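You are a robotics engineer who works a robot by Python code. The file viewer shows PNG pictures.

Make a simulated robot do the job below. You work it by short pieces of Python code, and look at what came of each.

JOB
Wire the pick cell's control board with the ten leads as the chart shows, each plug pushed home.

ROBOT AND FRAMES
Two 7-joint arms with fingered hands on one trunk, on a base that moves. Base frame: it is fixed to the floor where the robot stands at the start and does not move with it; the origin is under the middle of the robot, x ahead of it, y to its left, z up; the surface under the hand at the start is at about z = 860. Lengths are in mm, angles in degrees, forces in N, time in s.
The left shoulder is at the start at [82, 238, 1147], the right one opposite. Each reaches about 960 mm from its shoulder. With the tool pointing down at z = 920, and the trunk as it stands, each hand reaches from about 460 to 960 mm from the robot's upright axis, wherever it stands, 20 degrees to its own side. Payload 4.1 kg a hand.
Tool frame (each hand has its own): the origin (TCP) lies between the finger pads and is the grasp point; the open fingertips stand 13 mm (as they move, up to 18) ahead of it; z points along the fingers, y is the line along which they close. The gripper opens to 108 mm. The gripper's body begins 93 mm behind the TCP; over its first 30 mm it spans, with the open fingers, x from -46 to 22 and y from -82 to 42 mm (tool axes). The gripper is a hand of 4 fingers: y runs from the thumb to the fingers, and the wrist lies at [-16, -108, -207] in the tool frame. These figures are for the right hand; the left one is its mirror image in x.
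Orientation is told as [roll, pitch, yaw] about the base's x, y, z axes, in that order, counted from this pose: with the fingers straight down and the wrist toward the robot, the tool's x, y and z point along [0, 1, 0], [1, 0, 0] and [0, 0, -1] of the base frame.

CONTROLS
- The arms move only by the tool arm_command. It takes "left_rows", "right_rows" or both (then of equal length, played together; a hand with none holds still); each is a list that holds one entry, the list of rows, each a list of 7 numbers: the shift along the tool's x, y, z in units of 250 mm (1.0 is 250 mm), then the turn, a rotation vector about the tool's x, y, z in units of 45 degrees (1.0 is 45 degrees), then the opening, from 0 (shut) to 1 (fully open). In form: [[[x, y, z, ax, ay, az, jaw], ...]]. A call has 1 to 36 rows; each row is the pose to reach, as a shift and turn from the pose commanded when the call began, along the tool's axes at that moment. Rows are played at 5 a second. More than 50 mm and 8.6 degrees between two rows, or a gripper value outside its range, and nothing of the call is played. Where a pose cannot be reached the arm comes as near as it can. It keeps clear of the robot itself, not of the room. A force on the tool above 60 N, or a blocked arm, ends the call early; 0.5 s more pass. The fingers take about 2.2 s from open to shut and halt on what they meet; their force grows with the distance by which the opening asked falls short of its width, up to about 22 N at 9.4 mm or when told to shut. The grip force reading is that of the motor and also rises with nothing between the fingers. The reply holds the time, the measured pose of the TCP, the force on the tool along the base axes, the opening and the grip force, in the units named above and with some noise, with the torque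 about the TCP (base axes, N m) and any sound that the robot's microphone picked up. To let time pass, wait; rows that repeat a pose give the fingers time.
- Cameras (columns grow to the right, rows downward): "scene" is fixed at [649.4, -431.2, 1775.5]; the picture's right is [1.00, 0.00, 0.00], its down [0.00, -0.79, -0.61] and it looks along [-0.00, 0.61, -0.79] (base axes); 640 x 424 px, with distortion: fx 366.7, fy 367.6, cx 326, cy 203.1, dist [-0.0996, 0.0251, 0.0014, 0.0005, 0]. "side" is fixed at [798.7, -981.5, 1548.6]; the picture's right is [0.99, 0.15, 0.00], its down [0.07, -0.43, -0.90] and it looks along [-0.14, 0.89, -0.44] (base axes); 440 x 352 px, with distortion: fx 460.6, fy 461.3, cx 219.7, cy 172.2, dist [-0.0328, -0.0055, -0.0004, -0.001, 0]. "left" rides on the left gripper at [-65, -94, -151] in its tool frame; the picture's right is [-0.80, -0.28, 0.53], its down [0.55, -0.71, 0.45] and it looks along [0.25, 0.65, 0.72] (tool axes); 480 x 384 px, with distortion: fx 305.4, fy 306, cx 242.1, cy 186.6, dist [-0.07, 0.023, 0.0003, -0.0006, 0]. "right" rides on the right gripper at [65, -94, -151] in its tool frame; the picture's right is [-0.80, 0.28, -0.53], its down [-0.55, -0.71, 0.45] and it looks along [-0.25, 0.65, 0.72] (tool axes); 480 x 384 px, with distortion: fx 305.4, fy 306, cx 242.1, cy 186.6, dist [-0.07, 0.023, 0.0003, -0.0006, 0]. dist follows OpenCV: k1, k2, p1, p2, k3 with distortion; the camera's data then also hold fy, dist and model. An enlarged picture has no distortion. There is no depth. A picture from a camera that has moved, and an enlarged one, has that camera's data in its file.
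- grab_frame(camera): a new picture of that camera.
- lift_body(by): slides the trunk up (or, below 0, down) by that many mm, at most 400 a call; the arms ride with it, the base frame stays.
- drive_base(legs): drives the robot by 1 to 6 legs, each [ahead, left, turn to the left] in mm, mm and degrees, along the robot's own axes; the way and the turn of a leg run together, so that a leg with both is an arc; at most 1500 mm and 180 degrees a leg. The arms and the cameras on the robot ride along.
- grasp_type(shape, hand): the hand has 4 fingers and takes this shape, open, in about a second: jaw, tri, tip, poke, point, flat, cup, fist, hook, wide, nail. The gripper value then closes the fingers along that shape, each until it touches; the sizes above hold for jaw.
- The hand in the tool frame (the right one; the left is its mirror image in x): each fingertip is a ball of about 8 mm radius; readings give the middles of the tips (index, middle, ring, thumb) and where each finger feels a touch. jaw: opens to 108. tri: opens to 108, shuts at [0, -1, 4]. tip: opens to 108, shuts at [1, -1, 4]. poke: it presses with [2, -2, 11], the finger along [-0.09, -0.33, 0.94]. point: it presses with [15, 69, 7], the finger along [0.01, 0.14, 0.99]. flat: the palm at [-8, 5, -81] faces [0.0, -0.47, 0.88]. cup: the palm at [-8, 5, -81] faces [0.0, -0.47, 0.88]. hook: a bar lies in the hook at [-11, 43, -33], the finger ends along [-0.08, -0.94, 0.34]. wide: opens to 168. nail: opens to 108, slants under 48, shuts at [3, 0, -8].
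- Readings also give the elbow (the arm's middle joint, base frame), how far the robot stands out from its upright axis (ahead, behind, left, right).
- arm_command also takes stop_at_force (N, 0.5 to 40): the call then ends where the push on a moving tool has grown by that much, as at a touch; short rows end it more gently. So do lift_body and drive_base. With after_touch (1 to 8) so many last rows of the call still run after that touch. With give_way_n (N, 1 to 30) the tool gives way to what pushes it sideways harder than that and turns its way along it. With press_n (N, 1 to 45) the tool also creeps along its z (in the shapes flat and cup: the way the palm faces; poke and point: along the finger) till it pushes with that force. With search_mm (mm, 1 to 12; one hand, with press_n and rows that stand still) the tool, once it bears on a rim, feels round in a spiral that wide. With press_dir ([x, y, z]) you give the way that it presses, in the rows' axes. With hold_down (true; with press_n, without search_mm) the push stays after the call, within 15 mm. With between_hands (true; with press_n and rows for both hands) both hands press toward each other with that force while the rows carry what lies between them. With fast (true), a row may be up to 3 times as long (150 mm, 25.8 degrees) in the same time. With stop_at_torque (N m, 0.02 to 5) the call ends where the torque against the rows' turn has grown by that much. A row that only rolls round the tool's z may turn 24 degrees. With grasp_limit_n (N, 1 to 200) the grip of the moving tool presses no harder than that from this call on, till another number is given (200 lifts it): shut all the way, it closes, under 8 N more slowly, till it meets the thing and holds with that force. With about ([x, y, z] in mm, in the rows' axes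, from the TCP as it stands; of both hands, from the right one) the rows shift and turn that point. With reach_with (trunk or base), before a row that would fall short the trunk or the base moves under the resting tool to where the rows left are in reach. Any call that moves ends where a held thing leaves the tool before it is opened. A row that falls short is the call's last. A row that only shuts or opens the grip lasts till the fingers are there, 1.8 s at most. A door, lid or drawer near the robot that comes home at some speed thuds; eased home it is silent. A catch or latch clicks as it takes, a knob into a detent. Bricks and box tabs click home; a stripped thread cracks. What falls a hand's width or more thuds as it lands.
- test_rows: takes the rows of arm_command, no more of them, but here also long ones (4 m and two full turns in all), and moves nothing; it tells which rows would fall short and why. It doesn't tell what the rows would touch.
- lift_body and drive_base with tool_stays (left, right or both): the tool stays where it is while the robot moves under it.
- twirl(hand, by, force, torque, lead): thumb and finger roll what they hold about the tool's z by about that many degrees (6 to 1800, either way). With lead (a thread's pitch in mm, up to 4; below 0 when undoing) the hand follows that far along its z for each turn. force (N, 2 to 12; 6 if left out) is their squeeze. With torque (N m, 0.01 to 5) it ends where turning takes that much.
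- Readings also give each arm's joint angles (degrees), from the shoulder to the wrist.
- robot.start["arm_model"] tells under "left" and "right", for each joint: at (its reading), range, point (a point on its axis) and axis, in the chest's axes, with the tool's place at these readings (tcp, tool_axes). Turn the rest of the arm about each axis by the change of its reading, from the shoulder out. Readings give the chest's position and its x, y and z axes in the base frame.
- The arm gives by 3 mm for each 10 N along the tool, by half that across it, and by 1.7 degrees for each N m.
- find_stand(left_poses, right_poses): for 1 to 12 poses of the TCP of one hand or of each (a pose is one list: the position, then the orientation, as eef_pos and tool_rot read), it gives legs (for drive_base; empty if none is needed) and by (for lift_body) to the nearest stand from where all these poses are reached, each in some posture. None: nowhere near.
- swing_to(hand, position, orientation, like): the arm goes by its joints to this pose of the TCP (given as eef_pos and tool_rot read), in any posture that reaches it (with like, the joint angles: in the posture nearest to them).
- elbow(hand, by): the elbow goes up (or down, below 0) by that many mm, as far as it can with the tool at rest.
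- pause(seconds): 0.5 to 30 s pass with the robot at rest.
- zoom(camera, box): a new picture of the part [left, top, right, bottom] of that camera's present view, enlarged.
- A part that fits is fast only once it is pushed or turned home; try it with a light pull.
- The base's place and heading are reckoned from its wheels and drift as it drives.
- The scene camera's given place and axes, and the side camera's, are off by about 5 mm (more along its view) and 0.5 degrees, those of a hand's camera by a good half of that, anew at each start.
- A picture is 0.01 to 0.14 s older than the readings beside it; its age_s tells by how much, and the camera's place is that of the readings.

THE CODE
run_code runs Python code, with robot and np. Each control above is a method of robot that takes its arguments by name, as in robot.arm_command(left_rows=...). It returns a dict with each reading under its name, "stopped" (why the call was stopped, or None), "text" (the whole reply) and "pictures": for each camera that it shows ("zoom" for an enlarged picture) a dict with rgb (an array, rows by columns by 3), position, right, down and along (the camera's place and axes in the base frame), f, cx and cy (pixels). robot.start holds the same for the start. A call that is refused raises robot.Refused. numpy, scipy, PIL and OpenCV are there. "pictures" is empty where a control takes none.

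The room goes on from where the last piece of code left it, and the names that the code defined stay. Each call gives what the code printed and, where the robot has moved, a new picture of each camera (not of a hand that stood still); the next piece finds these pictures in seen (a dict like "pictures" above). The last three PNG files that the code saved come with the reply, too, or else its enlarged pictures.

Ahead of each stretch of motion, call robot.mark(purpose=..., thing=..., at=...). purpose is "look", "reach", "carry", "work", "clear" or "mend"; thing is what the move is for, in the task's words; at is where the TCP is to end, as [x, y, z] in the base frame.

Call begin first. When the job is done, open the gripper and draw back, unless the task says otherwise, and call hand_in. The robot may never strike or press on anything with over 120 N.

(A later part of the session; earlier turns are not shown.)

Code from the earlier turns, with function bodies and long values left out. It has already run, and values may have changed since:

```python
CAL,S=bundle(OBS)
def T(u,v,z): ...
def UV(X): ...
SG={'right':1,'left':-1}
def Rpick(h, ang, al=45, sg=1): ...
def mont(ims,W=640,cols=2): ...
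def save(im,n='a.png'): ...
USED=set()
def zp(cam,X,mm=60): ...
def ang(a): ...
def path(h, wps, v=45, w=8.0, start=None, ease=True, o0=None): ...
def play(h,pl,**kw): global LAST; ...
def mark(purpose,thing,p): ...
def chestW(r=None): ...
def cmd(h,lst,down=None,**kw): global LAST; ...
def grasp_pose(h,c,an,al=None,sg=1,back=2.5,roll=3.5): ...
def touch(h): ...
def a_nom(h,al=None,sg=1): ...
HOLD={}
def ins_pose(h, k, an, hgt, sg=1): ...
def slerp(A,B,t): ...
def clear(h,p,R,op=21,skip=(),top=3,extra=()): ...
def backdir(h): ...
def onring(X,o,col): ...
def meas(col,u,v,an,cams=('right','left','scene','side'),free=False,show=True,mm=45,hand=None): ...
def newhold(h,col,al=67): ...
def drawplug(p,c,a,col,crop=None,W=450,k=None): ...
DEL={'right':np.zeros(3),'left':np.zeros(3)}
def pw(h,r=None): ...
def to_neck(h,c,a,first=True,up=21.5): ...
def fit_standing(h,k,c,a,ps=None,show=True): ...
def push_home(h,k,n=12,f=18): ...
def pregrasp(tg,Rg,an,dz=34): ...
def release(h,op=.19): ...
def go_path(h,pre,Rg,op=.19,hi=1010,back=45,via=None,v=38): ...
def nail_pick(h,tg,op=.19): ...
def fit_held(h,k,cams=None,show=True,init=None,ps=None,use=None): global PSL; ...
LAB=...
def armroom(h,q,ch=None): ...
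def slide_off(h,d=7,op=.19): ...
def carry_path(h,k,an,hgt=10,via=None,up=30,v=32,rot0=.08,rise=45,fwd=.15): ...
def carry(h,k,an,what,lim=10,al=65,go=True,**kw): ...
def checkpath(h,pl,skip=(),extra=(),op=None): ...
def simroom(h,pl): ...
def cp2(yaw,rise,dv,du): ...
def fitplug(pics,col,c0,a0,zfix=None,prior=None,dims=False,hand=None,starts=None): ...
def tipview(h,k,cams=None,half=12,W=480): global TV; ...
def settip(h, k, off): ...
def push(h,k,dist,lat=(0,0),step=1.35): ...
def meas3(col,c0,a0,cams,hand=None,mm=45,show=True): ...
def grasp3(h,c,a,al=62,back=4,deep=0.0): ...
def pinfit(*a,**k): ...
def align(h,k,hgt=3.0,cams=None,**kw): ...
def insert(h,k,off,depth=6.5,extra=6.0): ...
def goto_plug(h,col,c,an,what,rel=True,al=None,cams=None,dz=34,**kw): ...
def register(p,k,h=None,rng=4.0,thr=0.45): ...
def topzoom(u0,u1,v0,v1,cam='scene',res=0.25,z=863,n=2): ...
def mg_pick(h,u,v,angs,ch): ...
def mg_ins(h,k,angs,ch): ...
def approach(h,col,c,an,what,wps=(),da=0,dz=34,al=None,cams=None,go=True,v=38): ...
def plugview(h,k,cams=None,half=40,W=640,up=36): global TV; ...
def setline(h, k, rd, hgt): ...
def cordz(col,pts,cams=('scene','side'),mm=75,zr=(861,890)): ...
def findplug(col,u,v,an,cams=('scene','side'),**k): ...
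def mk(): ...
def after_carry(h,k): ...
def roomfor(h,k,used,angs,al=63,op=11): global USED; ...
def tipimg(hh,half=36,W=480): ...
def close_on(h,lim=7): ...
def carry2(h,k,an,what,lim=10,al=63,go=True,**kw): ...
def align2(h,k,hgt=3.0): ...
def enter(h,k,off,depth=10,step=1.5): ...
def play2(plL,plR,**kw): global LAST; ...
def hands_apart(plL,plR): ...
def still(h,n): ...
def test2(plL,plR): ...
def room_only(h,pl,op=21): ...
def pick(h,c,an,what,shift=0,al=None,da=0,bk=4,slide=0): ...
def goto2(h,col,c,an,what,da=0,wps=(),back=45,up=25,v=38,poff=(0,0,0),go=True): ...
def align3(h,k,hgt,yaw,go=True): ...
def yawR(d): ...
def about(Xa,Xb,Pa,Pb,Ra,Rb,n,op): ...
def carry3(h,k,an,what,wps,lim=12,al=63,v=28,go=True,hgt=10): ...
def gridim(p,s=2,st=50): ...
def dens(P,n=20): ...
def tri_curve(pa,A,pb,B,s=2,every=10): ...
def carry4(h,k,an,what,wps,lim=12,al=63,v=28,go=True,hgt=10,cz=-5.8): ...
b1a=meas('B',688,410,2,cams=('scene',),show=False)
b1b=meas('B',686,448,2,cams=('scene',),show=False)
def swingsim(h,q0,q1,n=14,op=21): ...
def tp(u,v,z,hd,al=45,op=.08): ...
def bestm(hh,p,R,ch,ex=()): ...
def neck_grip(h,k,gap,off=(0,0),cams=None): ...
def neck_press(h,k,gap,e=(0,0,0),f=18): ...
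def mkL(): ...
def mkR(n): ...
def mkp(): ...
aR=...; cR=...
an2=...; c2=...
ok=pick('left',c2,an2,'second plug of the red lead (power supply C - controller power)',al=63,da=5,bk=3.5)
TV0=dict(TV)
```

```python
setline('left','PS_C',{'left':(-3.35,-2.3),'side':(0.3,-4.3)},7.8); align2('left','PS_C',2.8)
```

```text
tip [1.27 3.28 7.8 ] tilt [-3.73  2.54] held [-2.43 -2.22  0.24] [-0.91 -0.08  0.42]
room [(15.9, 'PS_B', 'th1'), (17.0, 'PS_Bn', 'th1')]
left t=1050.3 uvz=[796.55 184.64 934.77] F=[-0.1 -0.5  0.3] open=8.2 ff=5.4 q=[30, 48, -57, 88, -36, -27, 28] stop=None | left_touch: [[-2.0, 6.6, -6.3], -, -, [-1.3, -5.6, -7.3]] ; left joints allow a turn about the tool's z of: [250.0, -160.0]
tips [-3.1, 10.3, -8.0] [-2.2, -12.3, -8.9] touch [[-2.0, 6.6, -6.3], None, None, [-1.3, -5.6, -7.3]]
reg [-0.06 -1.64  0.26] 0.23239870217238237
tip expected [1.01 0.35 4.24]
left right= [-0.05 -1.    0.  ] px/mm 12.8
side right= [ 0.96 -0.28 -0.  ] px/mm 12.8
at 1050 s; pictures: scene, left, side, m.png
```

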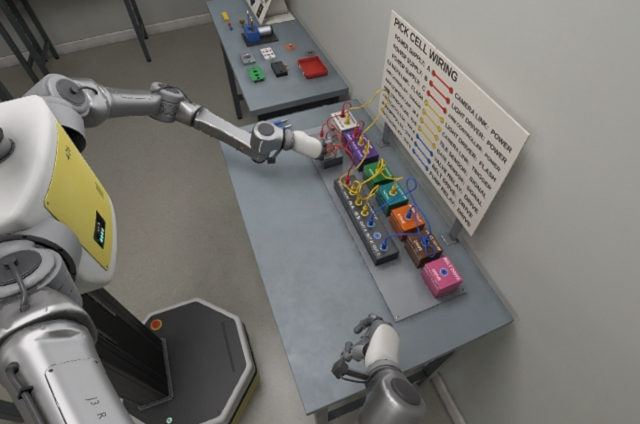

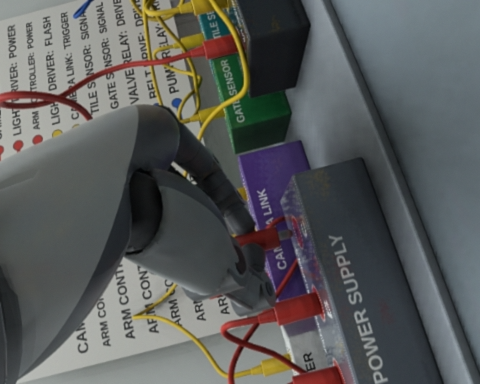

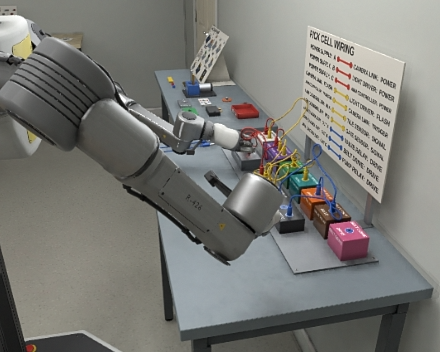

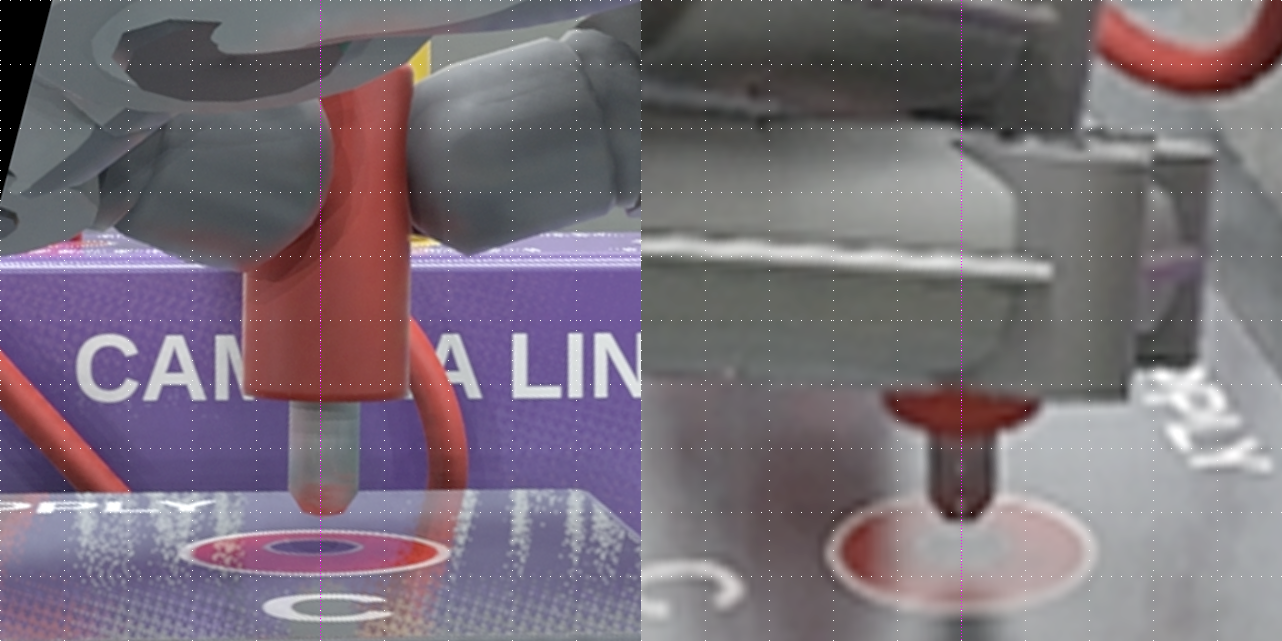

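```python
enter('left','PS_C',(-0.17,-0.6,2.7),depth=5.5)
```

```text
left t=1052.0 uvz=[794.65 187.34 927.31] F=[-0.2  0.5  2.2] open=6.8 ff=11.7 q=[29, 47, -56, 87, -37, -26, 28] stop=None | left_touch: [[0.3, 5.9, -4.4], -, -, [0.3, -5.9, -2.8]] ; left joints allow a turn about the tool's z of: [250.0, -20.0]
tips [-3.1, 10.3, -8.0] [-2.1, -10.6, -9.2] touch [[0.3, 5.9, -4.4], None, None, [0.3, -5.9, -2.8]]
tip expected [-1.24  1.56 -4.2 ]
left right= [-0.06 -1.    0.  ] px/mm 12.8
side right= [ 0.96 -0.28 -0.  ] px/mm 12.8
at 1052 s; pictures: scene, left, side, m.png
```

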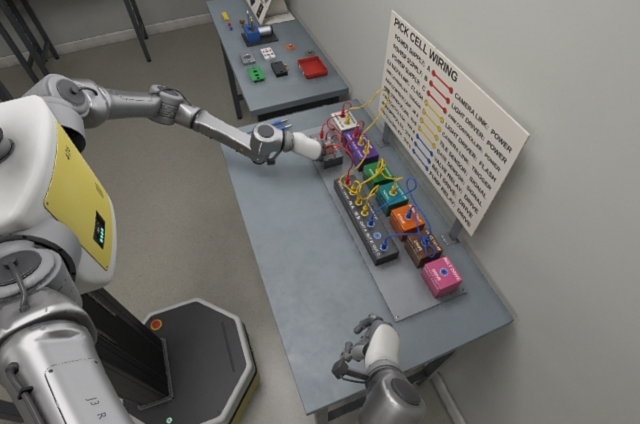

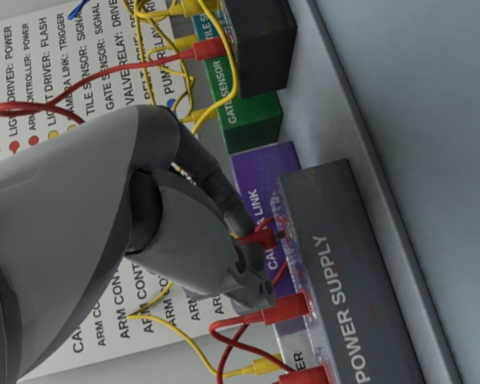

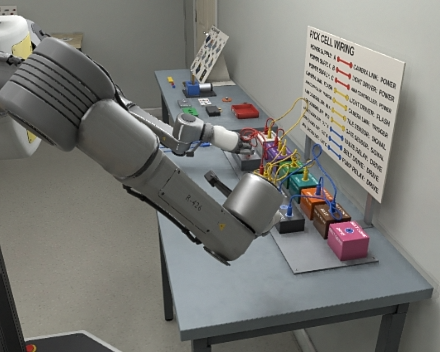

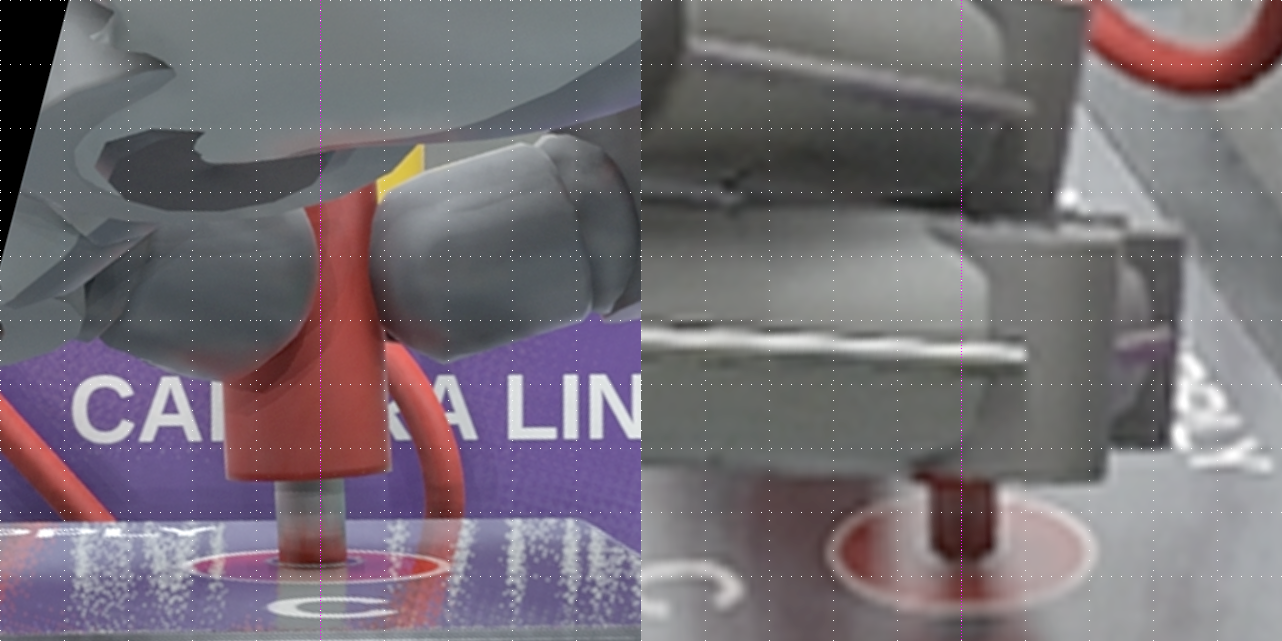

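```python
ok=push('left','PS_C',13,lat=(0.8,-1.1),step=1.4);print(ok)
if ok: USED.add('PS_C')
```

```text
room [(6.6, 'PS', 'th0'), (13.7, 'PS_B', 'th1'), (17.6, 'PS_Bn', 'th1')]
left t=1055.0 uvz=[794.32 185.65 918.31] F=[-3.7  2.6 13.8] open=6.5 ff=22.2 q=[28, 46, -54, 85, -39, -24, 29] stop=None | left_touch: [[-0.1, 4.9, -2.8], -, -, [0.0, -6.0, -3.1]] ; left joints allow a turn about the tool's z of: [250.0, -20.0] ; heard: snap
tips [-2.8, 9.1, -7.7] [-1.9, -12.1, -8.5] touch [[-0.1, 4.9, -2.8], None, None, [0.0, -6.0, -3.1]]
left right= [-0.05 -1.    0.  ] up= [ 0.07 -0.    1.  ] px/mm 12.5
side right= [ 0.96 -0.28 -0.  ] up= [0.11 0.39 0.91] px/mm 12.5
True
at 1055 s; pictures: scene, left, side, m.png
```

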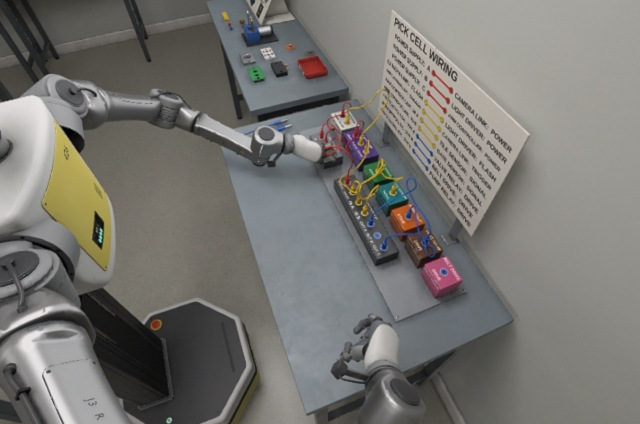

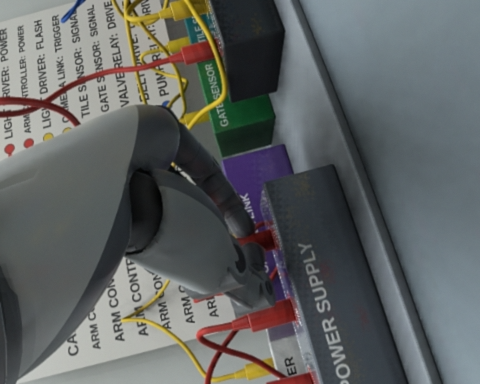

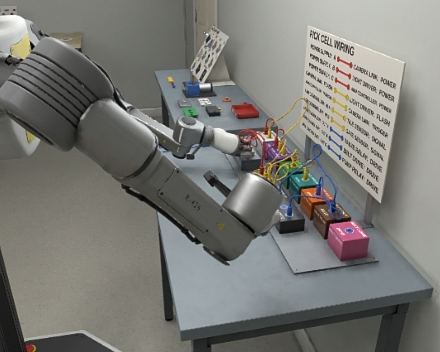

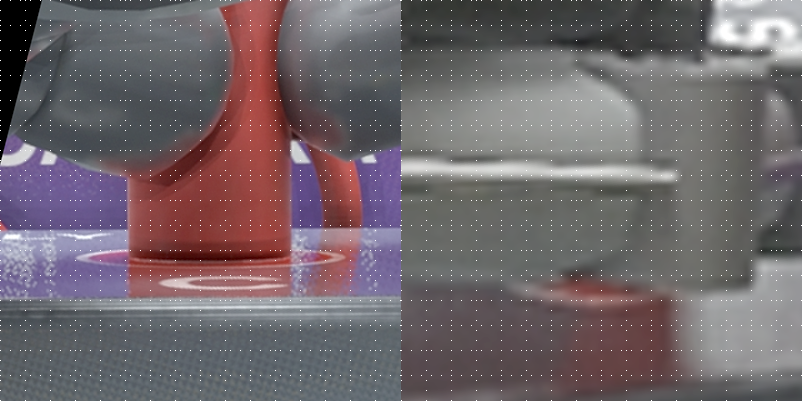

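```python
h='left';cA,aA=b1a
for da in (-12,-6,0,9):
    tg,Rg=grasp_pose(h,cA,aA+da,al=63,roll=1.0,back=4);y=Rg[:,1]*[1,1,0];y/=np.linalg.norm(y)
    print(da,[ [x for x in clear(h,tg-y*s,Rg,top=3,extra=[b1b]) if x[1]!='table'][:2] for s in (4,9)],bestm(h,tg,Rg,chestW()))
p0,Rs=pw(h);pB,RB=None,None
for yw in (-6,0,6):
    tg,Rg=grasp_pose(h,cA,yw,al=63,roll=1.0,back=4);pre=pregrasp(tg,Rg,yw,34)
    Rm=Rpick(h,-80,60)
    w=[(p0+backdir(h)*50+[0,0,15],Rs,.19),(p0+backdir(h)*110+[0,0,60],slerp(Rs,Rm,.25),.19),(T(650,280,1010),Rm,.19),(pre+[0,0,35]+T(0,-15,0),slerp(Rm,Rg,.92),.19),(pre,Rg,.19),(tg,Rg,.19)]
    pl=path(h,w,v=40,w=8,o0=.19);print('normal',yw);checkpath(h,pl[1:]);simroom(h,pl)
```

```text
-12 [[(1.1, 'plug0', 'idx1'), (53.9, 'plate', 'th0')], [(4.2, 'plug0', 'idx1'), (52.6, 'plate', 'th0')]] (np.float64(36.82205298334853), array([ 11.98,  27.14,  -9.31,  89.84, -10.79, -78.18, 107.57]))
-6 [[(1.3, 'plug0', 'idx1'), (51.4, 'plate', 'th1')], [(4.5, 'plug0', 'idx1'), (49.8, 'plate', 'th0')]] (np.float64(33.376984286201036), array([ 13.64,  23.89,  -7.54,  87.77, -15.05, -81.62, 110.25]))
0 [[(1.7, 'plug0', 'idx1'), (46.7, 'plate', 'th1')], [(5.0, 'plug0', 'idx1'), (46.1, 'plate', 'th1')]] (np.float64(30.395692135118907), array([ 15.52,  20.5 ,  -5.25,  85.25, -19.5 , -84.6 , 112.66]))
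9 [[(3.1, 'plug0', 'idx1'), (39.5, 'plate', 'th1')], [(6.4, 'plug0', 'idx1'), (38.2, 'plate', 'th1')]] (np.float64(26.73930267950965), array([ 18.78,  15.58,  -1.1 ,  80.71, -26.3 , -88.26, 116.35]))
normal -6
rows 27 least room [((4.8, 'table', 'th1'), 26), ((12.3, 'table', 'th1'), 25)] | every row is in reach
arm room ((88, 'table'), 0, 56, 0) least margin 20 end q [ 13  40 -23  92  -1 -79 121]
normal 0
rows 28 least room [((4.8, 'table', 'th1'), 27), ((12.3, 'table', 'th1'), 26)] | every row is in reach
arm room ((88, 'table'), 0, 56, 0) least margin 20 end q [ 15  38 -24  91  -3 -84 126]
normal 6
rows 28 least room [((4.8, 'table', 'th1'), 27), ((12.6, 'table', 'th1'), 26)] | every row is in reach
arm room ((88, 'table'), 0, 56, 0) least margin 20 end q [ 17  37 -25  89  -3 -88 130]
at 1055 s; pictures: scene, side
```

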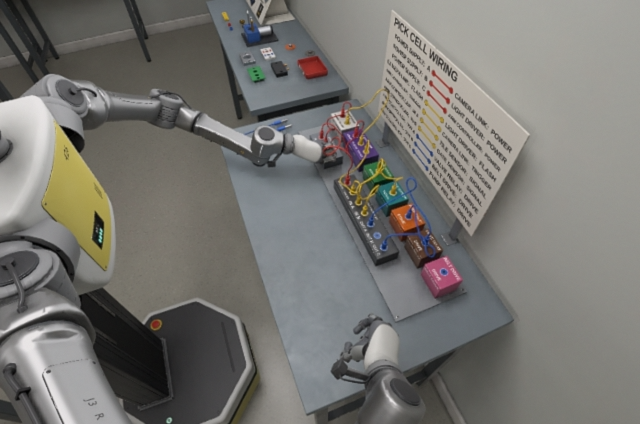

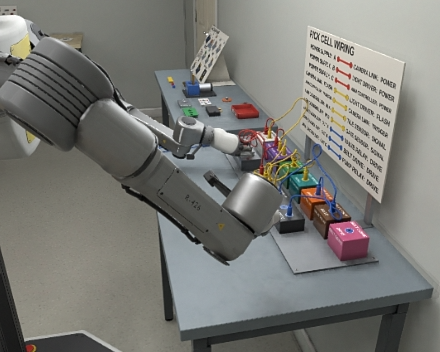

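```python
yw=8
tg,Rg=grasp_pose(h,cA,yw,al=63,roll=1.0,back=4);pre=pregrasp(tg,Rg,yw,34)+T(0,-4,0);Rm=Rpick(h,-80,60)
def mkp():
    p0,Rs=pw(h)
    w=[(p0+backdir(h)*50+[0,0,10],Rs,.19),(p0+backdir(h)*115+[0,0,50],slerp(Rs,Rm,.2),.19),(T(645,280,1000),Rm,.19),(pre+[0,0,35]+T(0,-15,0),slerp(Rm,Rg,.92),.19),(pre,Rg,.19)]
    return path(h,w,v=38,w=8,o0=.19)
pl=mkp();ok=checkpath(h,pl[1:]);ar=simroom(h,pl)
if ok and ar>15:
    release(h);mark('reach','first plug of the far blue lead (OUT B - belt drive)',pre);play(h,mkp())
    cA,aA=meas('B',*UV(cA)[:2],aA,cams=('left',),hand='left')
    try: b1b=meas('B',682,451,6,cams=('left',),hand='left',show=False)
    except Exception as e: print(e)
```

```text
rows 28 least room [((24.3, 'PS', 'idx0'), 0), ((38.8, 'table', 'th1'), 27)] | every row is in reach
arm room ((86, 'table'), 0, 56, 0) least margin 18 end q [ 14  37 -22  98  -4 -96 129]
left t=1056.7 uvz=[796.44 185.05 920.31] F=[ 0.2 -0.6 -0.2] open=22.0 ff=0.0 q=[28, 46, -55, 85, -38, -25, 28] stop=None | left joints allow a turn about the tool's z of: [250.0, -20.0]
left t=1063.3 uvz=[660.55 403.67 895.1 ] F=[ 0.3 -0.5 -0.7] open=21.9 ff=0.2 q=[13, 37, -22, 99, -5, -96, 129] stop=None | left joints allow a turn about the tool's z of: [360.0, -150.0]
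plug [685.08 412.7  866.4 ] ang 6.3 az -0.00 {'left': '43/43'}
plug [680.78 450.15 866.4 ] ang 6.3 az -0.00 {'left': '44/44'}
at 1063 s; pictures: scene, left, side, m.png
```

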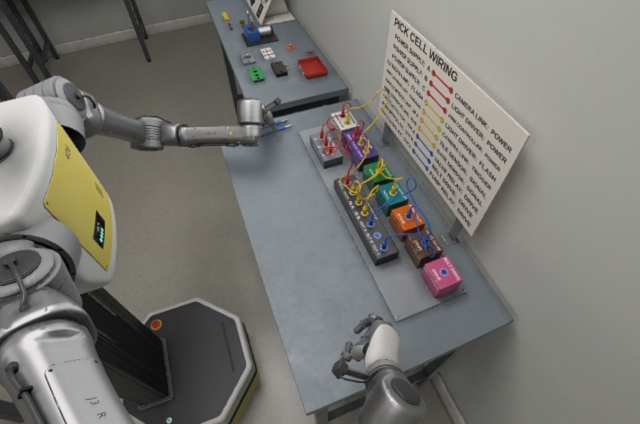

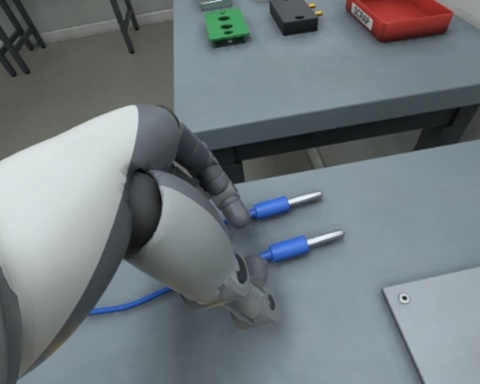

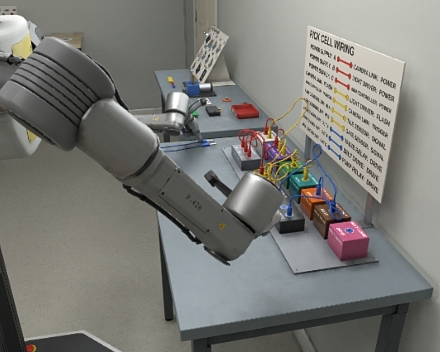

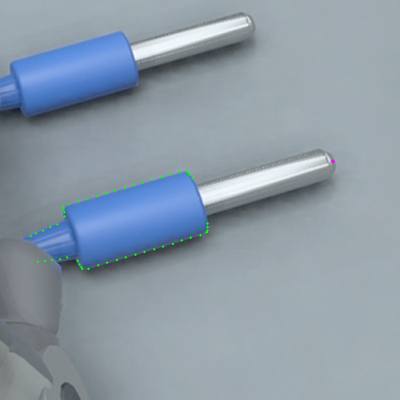

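```python
ok=pick('left',cA,aA,'first plug of the far blue lead (OUT B - belt drive)',shift=4,slide=5,al=63,da=3,bk=4);print(ok)
p0,Rs=pw(h);X=p0+Rs@np.array([-3,0,-5.])
save(mont([zp(cm,X,50)['rgb'] for cm in ('left',)],600,1),'m.png')
```

```text
room [(4.9, 'table', 'th1'), (45.3, 'plate', 'th1'), (88.8, 'PS', 'th1')]
path room (7.4, 'table', 'th1')
left t=1064.9 uvz=[683.51 406.86 864.4 ] F=[-1.5  0.5 -0.3] open=22.0 ff=0.0 q=[17, 35, -24, 90, -5, -92, 132] stop=None | left joints allow a turn about the tool's z of: [360.0, -130.0]
err [ 1.08 -2.95 -1.32]
left t=1066.3 uvz=[686.01 406.11 860.9 ] F=[ 0.3 -0.2  2.5] open=20.1 ff=3.6 q=[17, 34, -24, 89, -6, -91, 132] stop=None | left_mean force: [-0.1, 0.31, 2.64] ; left_touch: [[3.2, 11.5, -0.9], -, -, [4.0, -11.4, -0.6]] ; right_mean force: [-0.01, -0.17, 0.04] ; left joints allow a turn about the tool's z of: [360.0, -130.0]
tips [-1.6, 16.9, -7.8] [-1.4, -17.2, -9.0] touch [[3.2, 11.5, -0.9], None, None, [4.0, -11.4, -0.6]]
err [-1.42 -2.2   2.18]
left t=1068.3 uvz=[685.8  405.55 859.8 ] F=[0.2 0.2 3.6] open=12.2 ff=7.2 q=[17, 34, -24, 89, -6, -91, 132] stop=None | left_mean force: [-0.5, 0.32, 3.15] ; left_touch: [[-1.7, 7.0, -6.4], -, -, [0.0, -5.8, -6.2]] ; right_mean force: [0.06, 0.23, -0.04] ; left joints allow a turn about the tool's z of: [360.0, -130.0]
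tips [-2.7, 12.0, -8.4] [-1.6, -11.5, -9.9] touch [[-1.7, 7.0, -6.4], None, None, [0.0, -5.8, -6.2]]
True
at 1068 s; pictures: scene, left, side, m.png
```

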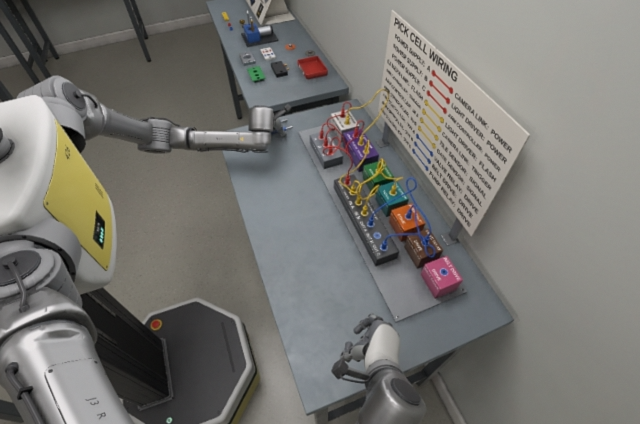

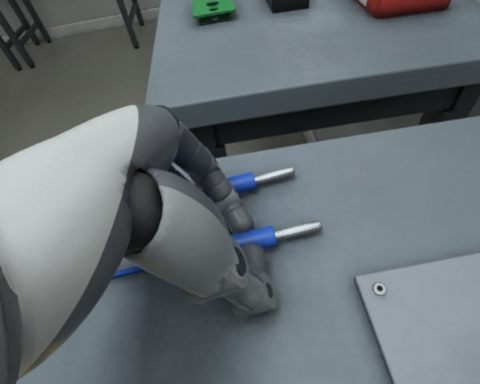

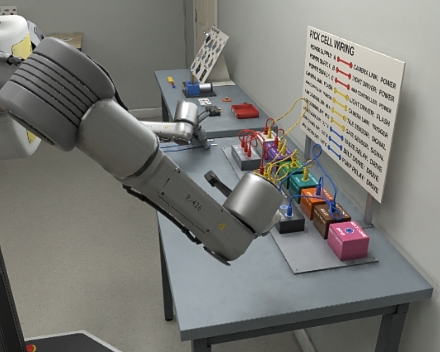

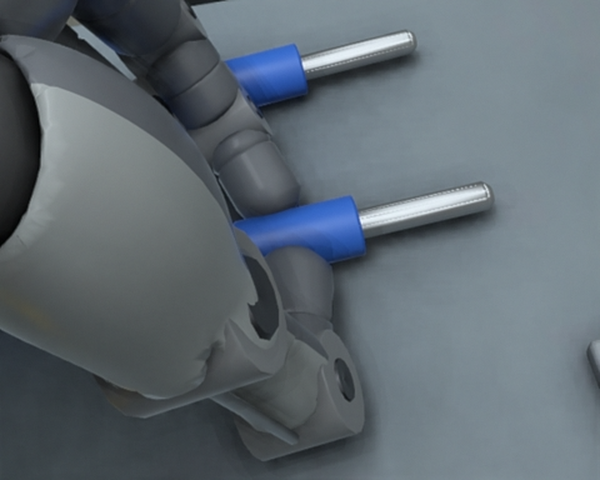

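```python
h,k='left','OUT_B'
newhold(h,'B',63);HOLD[h]['a']=a_nom(h,63);HOLD[h]['c']=np.array([1.0*SG[h],-.3,-5.8])+3.5*HOLD[h]['a']
ph,Ri=ins_pose(h,k,11,11);p0,Rs=pw(h);print(UV(ph));Rm=Rpick(h,-80,55)
w=[(p0+T(-8,-15,55),slerp(Rs,Rm,.15)),(T(610,230,965),slerp(Rs,Rm,.75)),(T(590,30,975),slerp(Rm,Ri,.3)),(T(610,-150,985),slerp(Rm,Ri,.8)),(T(745,-175,1000),Ri),(ph+[0,0,17]+T(-5,0,0),Ri),(ph,Ri)]
pl=[(p0+[0,0,4],Rs,0.),(p0+[0,0,11],Rs,0.)]+path(h,w,v=32,w=7.5,start=(p0+[0,0,11],Rs),o0=0)
ok=checkpath(h,pl[2:],op=11);ar=simroom(h,pl);ha=hands_apart(pl,still('right',1))
if ok and ar>15 and ha>40:
    mark('carry','first plug of the far blue lead to '+LAB[k],ph);r=play(h,pl,grasp_limit_n=12)
    after_carry(h,k);plugview(h,k,cams=('left','right','scene'),up=34,half=40,W=560)
```

```text
[ 801.1  -163.96  961.81]
rows 33 least room [((17.0, 'OUT_Cn', 'idx1'), 32), ((25.7, 'OUT_Cn', 'idx1'), 31)] | every row is in reach
arm room ((104, 'table'), 0, 24, 0) least margin 12 end q [ 61  22 -88  78 -17 -41  28]
hands apart 181 30
left t=1076.4 uvz=[ 801.27 -163.85  961.5 ] F=[-0.2 -0.3 -0.4] open=5.8 ff=5.5 q=[61, 22, -88, 79, -16, -41, 27] stop=None | left_touch: [[-2.0, 5.8, -5.7], -, -, [-1.3, -5.4, -7.2]] ; left joints allow a turn about the tool's z of: [140.0, -110.0]
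tips [-2.8, 11.0, -7.4] [-2.3, -12.7, -9.1] touch [[-2.0, 5.8, -5.7], None, None, [-1.3, -5.4, -7.2]]
reg [-0.92 -1.85 -0.58] 0.02788497892097222
tip expected [-1.02 -1.96 10.15]
left right= [-0.34 -0.94  0.  ] px/mm 8.0
side right= [ 0.93 -0.37  0.  ] px/mm 8.0
left right= [-0.34 -0.94  0.  ] px/mm 7.0
right right= [ 0.79 -0.61  0.  ] px/mm 7.0
scene right= [ 0.81 -0.59  0.  ] px/mm 7.0
at 1076 s; pictures: scene, left, side, m.png
```

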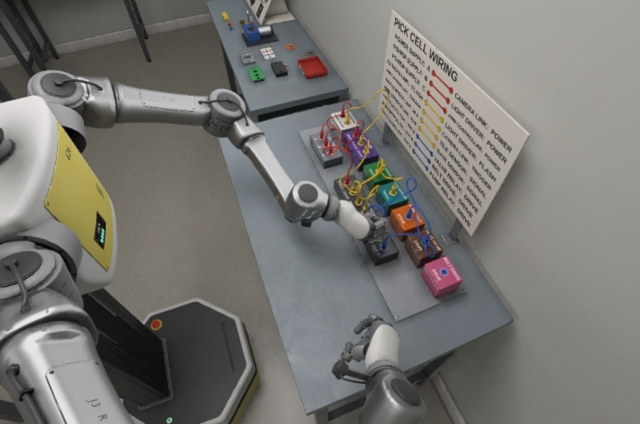

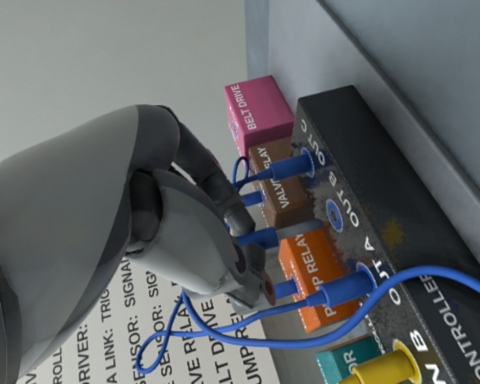

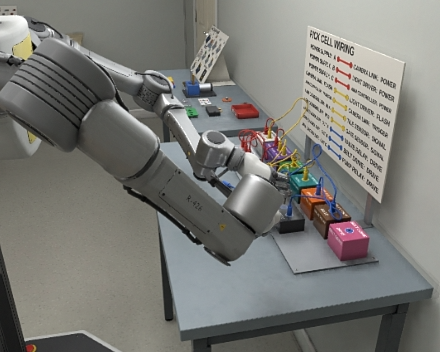

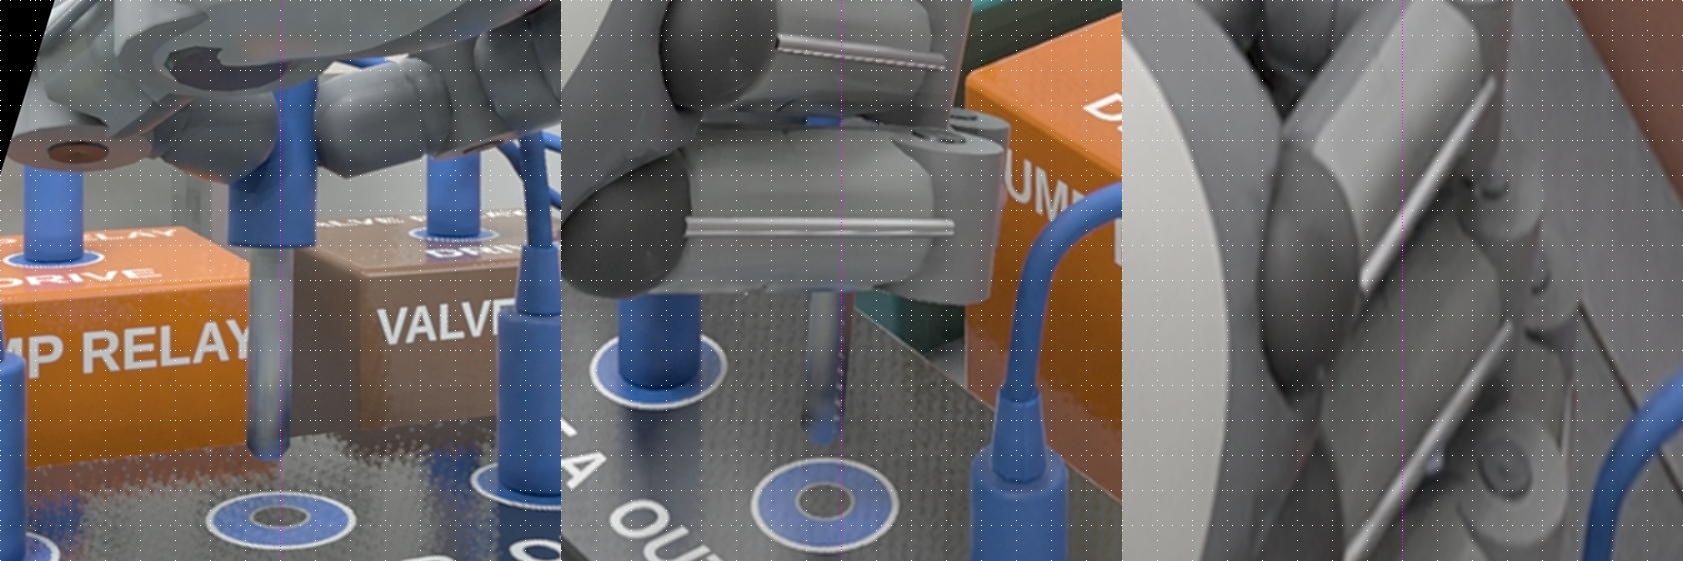

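```python
setline('left','OUT_B',{'left':(-1.8,-1.0),'right':(-0.3,-3.3)},8.3); align2('left','OUT_B',2.8)
plugview(h,k,cams=('left','right'),up=32,half=40,W=640)
p0,Rs=pw(h)
for dz in (15,20,25,30,33): print(dz,clear(h,p0-[0,0,dz],Rs,op=11,top=3))
```

```text
tip [0.86 1.61 8.3 ] tilt [-2.63  1.99] held [-4.04 -1.46  0.1 ] [-0.9  -0.05  0.43]
room [(13.2, 'OUT_Cn', 'idx1'), (14.5, 'OUT_An', 'th1')]
left t=1077.3 uvz=[ 797.45 -166.84  955.12] F=[0.3 0.  0.7] open=6.1 ff=5.5 q=[58, 22, -85, 77, -24, -40, 30] stop=None | left_touch: [[-2.1, 6.9, -6.1], -, -, [-0.5, -5.6, -6.5]] ; left joints allow a turn about the tool's z of: [140.0, -100.0]
tips [-3.1, 11.2, -8.4] [-2.3, -12.7, -9.1] touch [[-2.1, 6.9, -6.1], None, None, [-0.5, -5.6, -6.5]]
reg [-0.72 -1.19 -0.95] 0.10522461655208008
tip expected [ 0.37 -0.5   1.93]
left right= [-0.33 -0.94  0.  ] px/mm 8.0
side right= [ 0.93 -0.37  0.  ] px/mm 8.0
left right= [-0.33 -0.94  0.  ] px/mm 8.0
right right= [ 0.79 -0.61  0.  ] px/mm 8.0
15 [(3.8, 'OUT_Cn', 'idx1'), (6.0, 'OUT_An', 'th1'), (7.9, 'OUT_C', 'idx1')]
20 [(3.3, 'OUT_Cn', 'idx1'), (4.4, 'OUT_C', 'idx1'), (5.3, 'OUT_An', 'th1')]
25 [(1.7, 'OUT_C', 'idx1'), (3.3, 'OUT_Cn', 'idx1'), (3.8, 'OUT_A', 'th1')]
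30 [(0.0, 'OUT_C', 'idx1'), (2.3, 'OUT_A', 'th1'), (3.3, 'OUT_Cn', 'idx1')]
33 [(-0.2, 'OUT_C', 'idx1'), (1.9, 'OUT_A', 'th1'), (1.9, 'OUT_Cn', 'mid1')]
at 1077 s; pictures: scene, left, side, m.png
```

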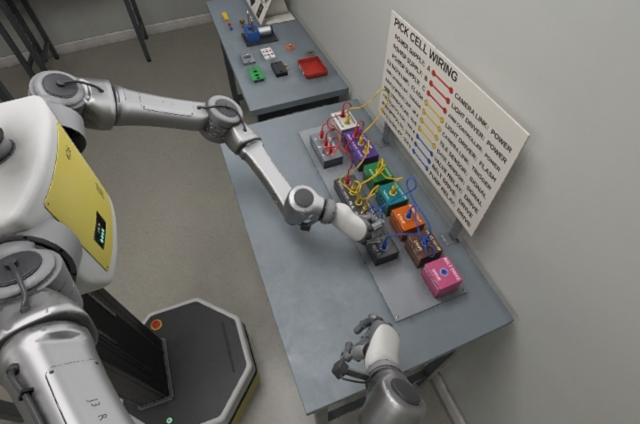

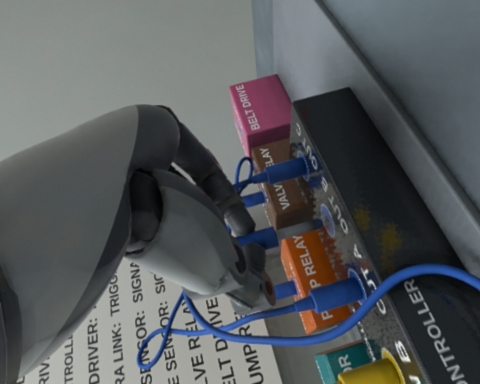

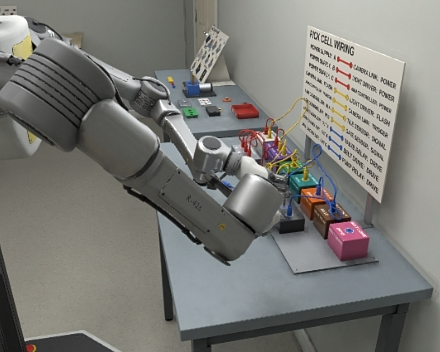

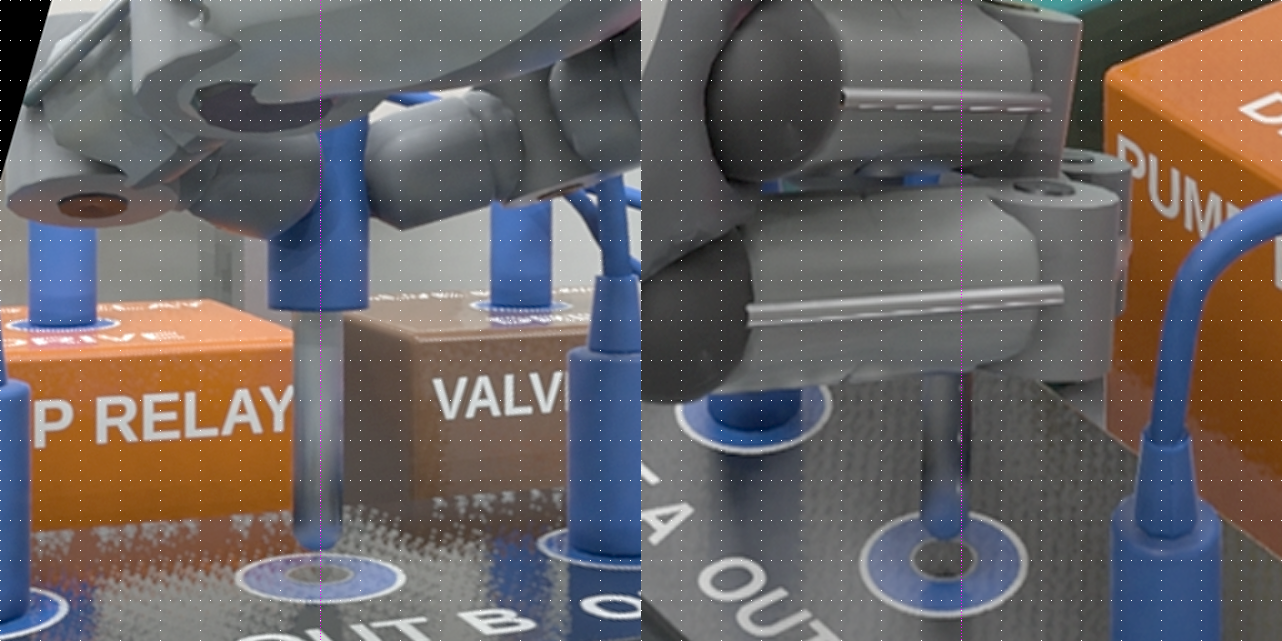

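```python
enter('left','OUT_B',(0.26,0.33,3.5),depth=20,step=1.8)
plugview(h,k,cams=('left','right'),up=24,half=44,W=640)
```

```text
left t=1080.5 uvz=[ 797.99 -163.91  934.82] F=[-1.7 -0.3  5. ] open=6.2 ff=11.9 q=[56, 20, -86, 74, -28, -38, 33] stop=None | left_touch: [[-2.0, 5.8, -7.5], -, -, [-1.5, -6.2, -6.4]] ; left joints allow a turn about the tool's z of: [130.0, -100.0]
tips [-3.1, 9.8, -8.5] [-1.3, -10.7, -9.5] touch [[-2.0, 5.8, -7.5], None, None, [-1.5, -6.2, -6.4]]
tip expected [  0.78   1.78 -18.  ]
left right= [-0.33 -0.94  0.  ] px/mm 8.0
side right= [ 0.93 -0.37  0.  ] px/mm 8.0
left right= [-0.33 -0.94  0.  ] px/mm 7.2727272727272725
right right= [ 0.79 -0.61  0.  ] px/mm 7.2727272727272725
at 1080 s; pictures: scene, left, side, m.png
```

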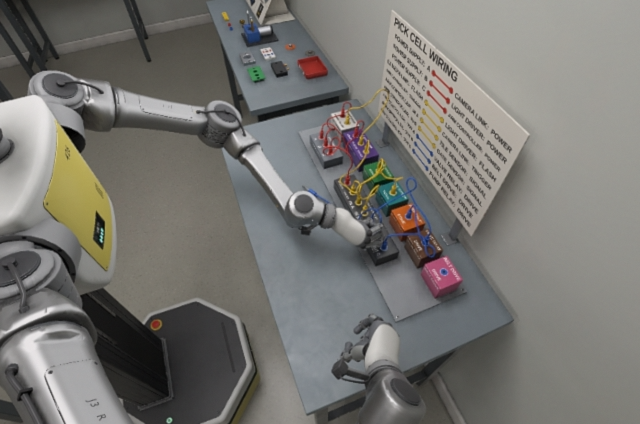

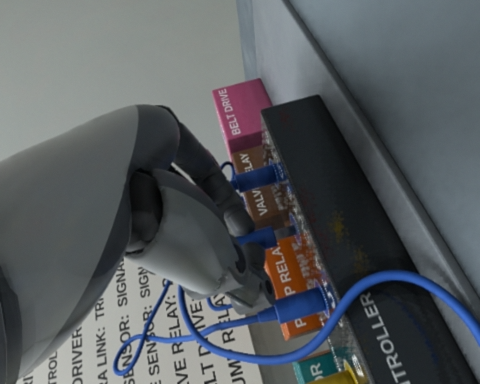

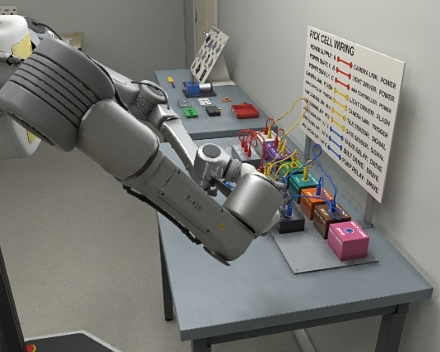

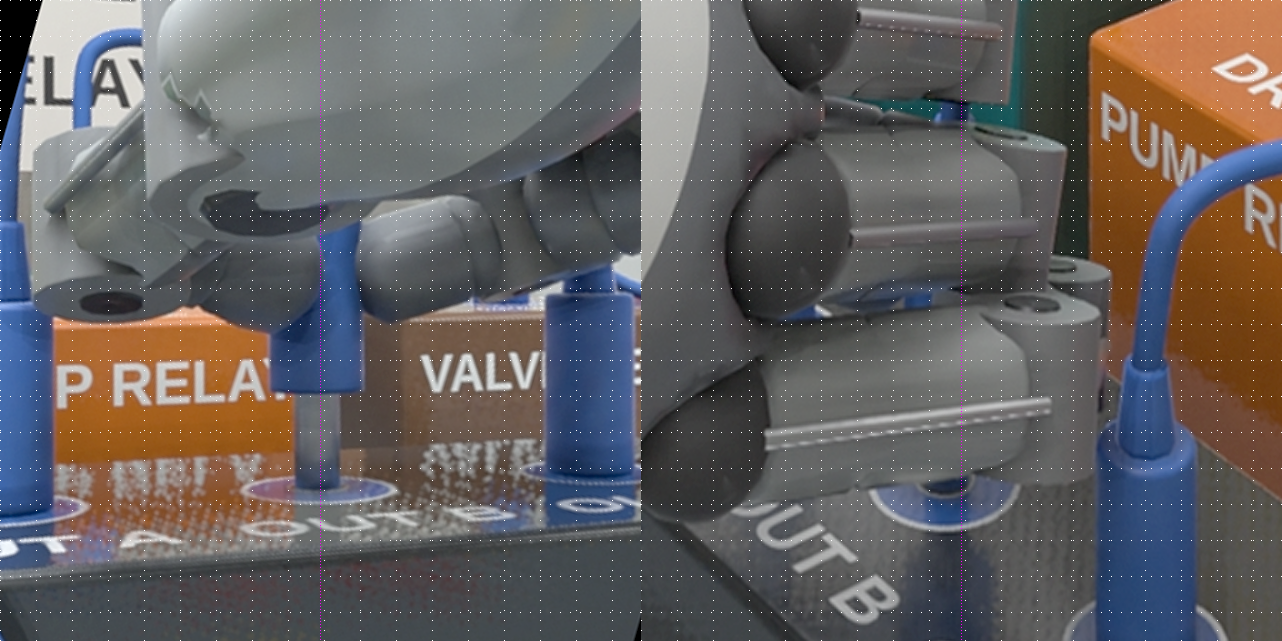

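```python
p=zp(h,S[k]+[0,0,15],40);q,d,f=register(p,k,None);print('reg',None if d is None else UV(d),f,UV(DEL[h]))
if d is not None: DEL[h]=d
p0,Rs=pw(h);print(UV(p0),ang(Rs[:,2]),UV(S[k]))
for dz in (0,5,10,14,16): print(dz,clear(h,p0-[0,0,dz],Rs,op=10,top=4))
tgt=S[k]+T(0,0,13.6+25.4+8.5)-Rs@np.array([-2,0,-5.0])
for dz in (0,8,16): print('neck',dz,clear(h,tgt-[0,0,dz],Rs,op=4,top=3))
print('open at body',clear(h,p0,Rs,op=17,top=3))
```

```text
reg [-0.36 -0.83 -0.35] 0.30081904602441867 [-0.83 -0.36  0.62]
[ 798.45 -164.38  933.85] 9.66020165378694 [ 795.52 -164.73  906.35]
0 [(4.0, 'OUT_An', 'th1'), (4.4, 'OUT_Cn', 'idx1'), (4.7, 'OUT_A', 'th1'), (4.8, 'OUT_C', 'idx1')]
5 [(2.2, 'OUT_A', 'th1'), (2.3, 'OUT_C', 'idx1'), (4.0, 'OUT_An', 'th1'), (4.4, 'OUT_Cn', 'idx1')]
10 [(0.8, 'OUT_A', 'th1'), (1.0, 'OUT_C', 'idx1'), (2.8, 'OUT_Cn', 'mid1'), (4.0, 'OUT_An', 'th1')]
14 [(0.5, 'OUT_A', 'th1'), (0.9, 'OUT_C', 'idx1'), (1.0, 'OUT_Cn', 'mid1'), (4.4, 'OUT_An', 'th1')]
16 [(0.5, 'OUT_A', 'th1'), (0.5, 'OUT_Cn', 'mid1'), (0.9, 'OUT_C', 'idx1'), (4.9, 'OUT_An', 'th1')]
neck 0 [(10.9, 'OUT_An', 'th1'), (13.1, 'OUT_Cn', 'idx1'), (19.1, 'OUT_A', 'th1')]
neck 8 [(5.6, 'OUT_An', 'th1'), (8.4, 'OUT_Cn', 'idx1'), (12.2, 'OUT_A', 'th1')]
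neck 16 [(2.6, 'OUT_An', 'th1'), (5.9, 'OUT_A', 'th1'), (6.1, 'OUT_Cn', 'idx1')]
open at body [(1.9, 'OUT_Cn', 'idx1'), (2.8, 'OUT_C', 'idx1'), (3.6, 'OUT_An', 'th1')]
at 1080 s; pictures: 2149_zoom.png
```

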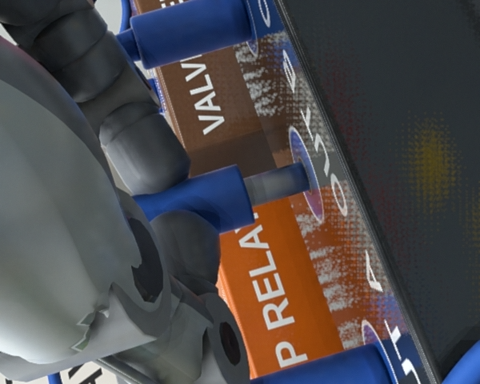

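```python
mark('work','push plug home in '+LAB[k],p0-[0,0,13.6])
d_=T(-0.4,-0.2,0)
r=cmd(h,[(d_+[0,0,-1.5*i],0.0) for i in range(1,8)],grasp_limit_n=200);touch(h);F=np.array(r['left_ft_force'])
if F[2]<8.5 and np.hypot(F[0],F[1])<4:
    r=cmd(h,[((0,0,-1.4*i),0.0) for i in range(1,7)],grasp_limit_n=200);touch(h)
    if 'snap' in r['text']: USED.add('OUT_B')
plugview(h,k,cams=('left','right'),up=20,half=44,W=640)
```

```text
left t=1082.3 uvz=[ 797.17 -164.64  925.45] F=[-1.5  1.3  9.6] open=5.8 ff=21.7 q=[55, 20, -85, 72, -30, -37, 34] stop=None | left_touch: [[-1.1, 6.4, -5.3], -, -, [-0.9, -5.9, -5.0]] ; left joints allow a turn about the tool's z of: [130.0, -100.0]
tips [-3.1, 9.8, -8.5] [-1.3, -10.7, -9.5] touch [[-1.1, 6.4, -5.3], None, None, [-0.9, -5.9, -5.0]]
left right= [-0.33 -0.95  0.  ] px/mm 7.2727272727272725
right right= [ 0.79 -0.61  0.  ] px/mm 7.2727272727272725
at 1082 s; pictures: scene, left, side, m.png
```

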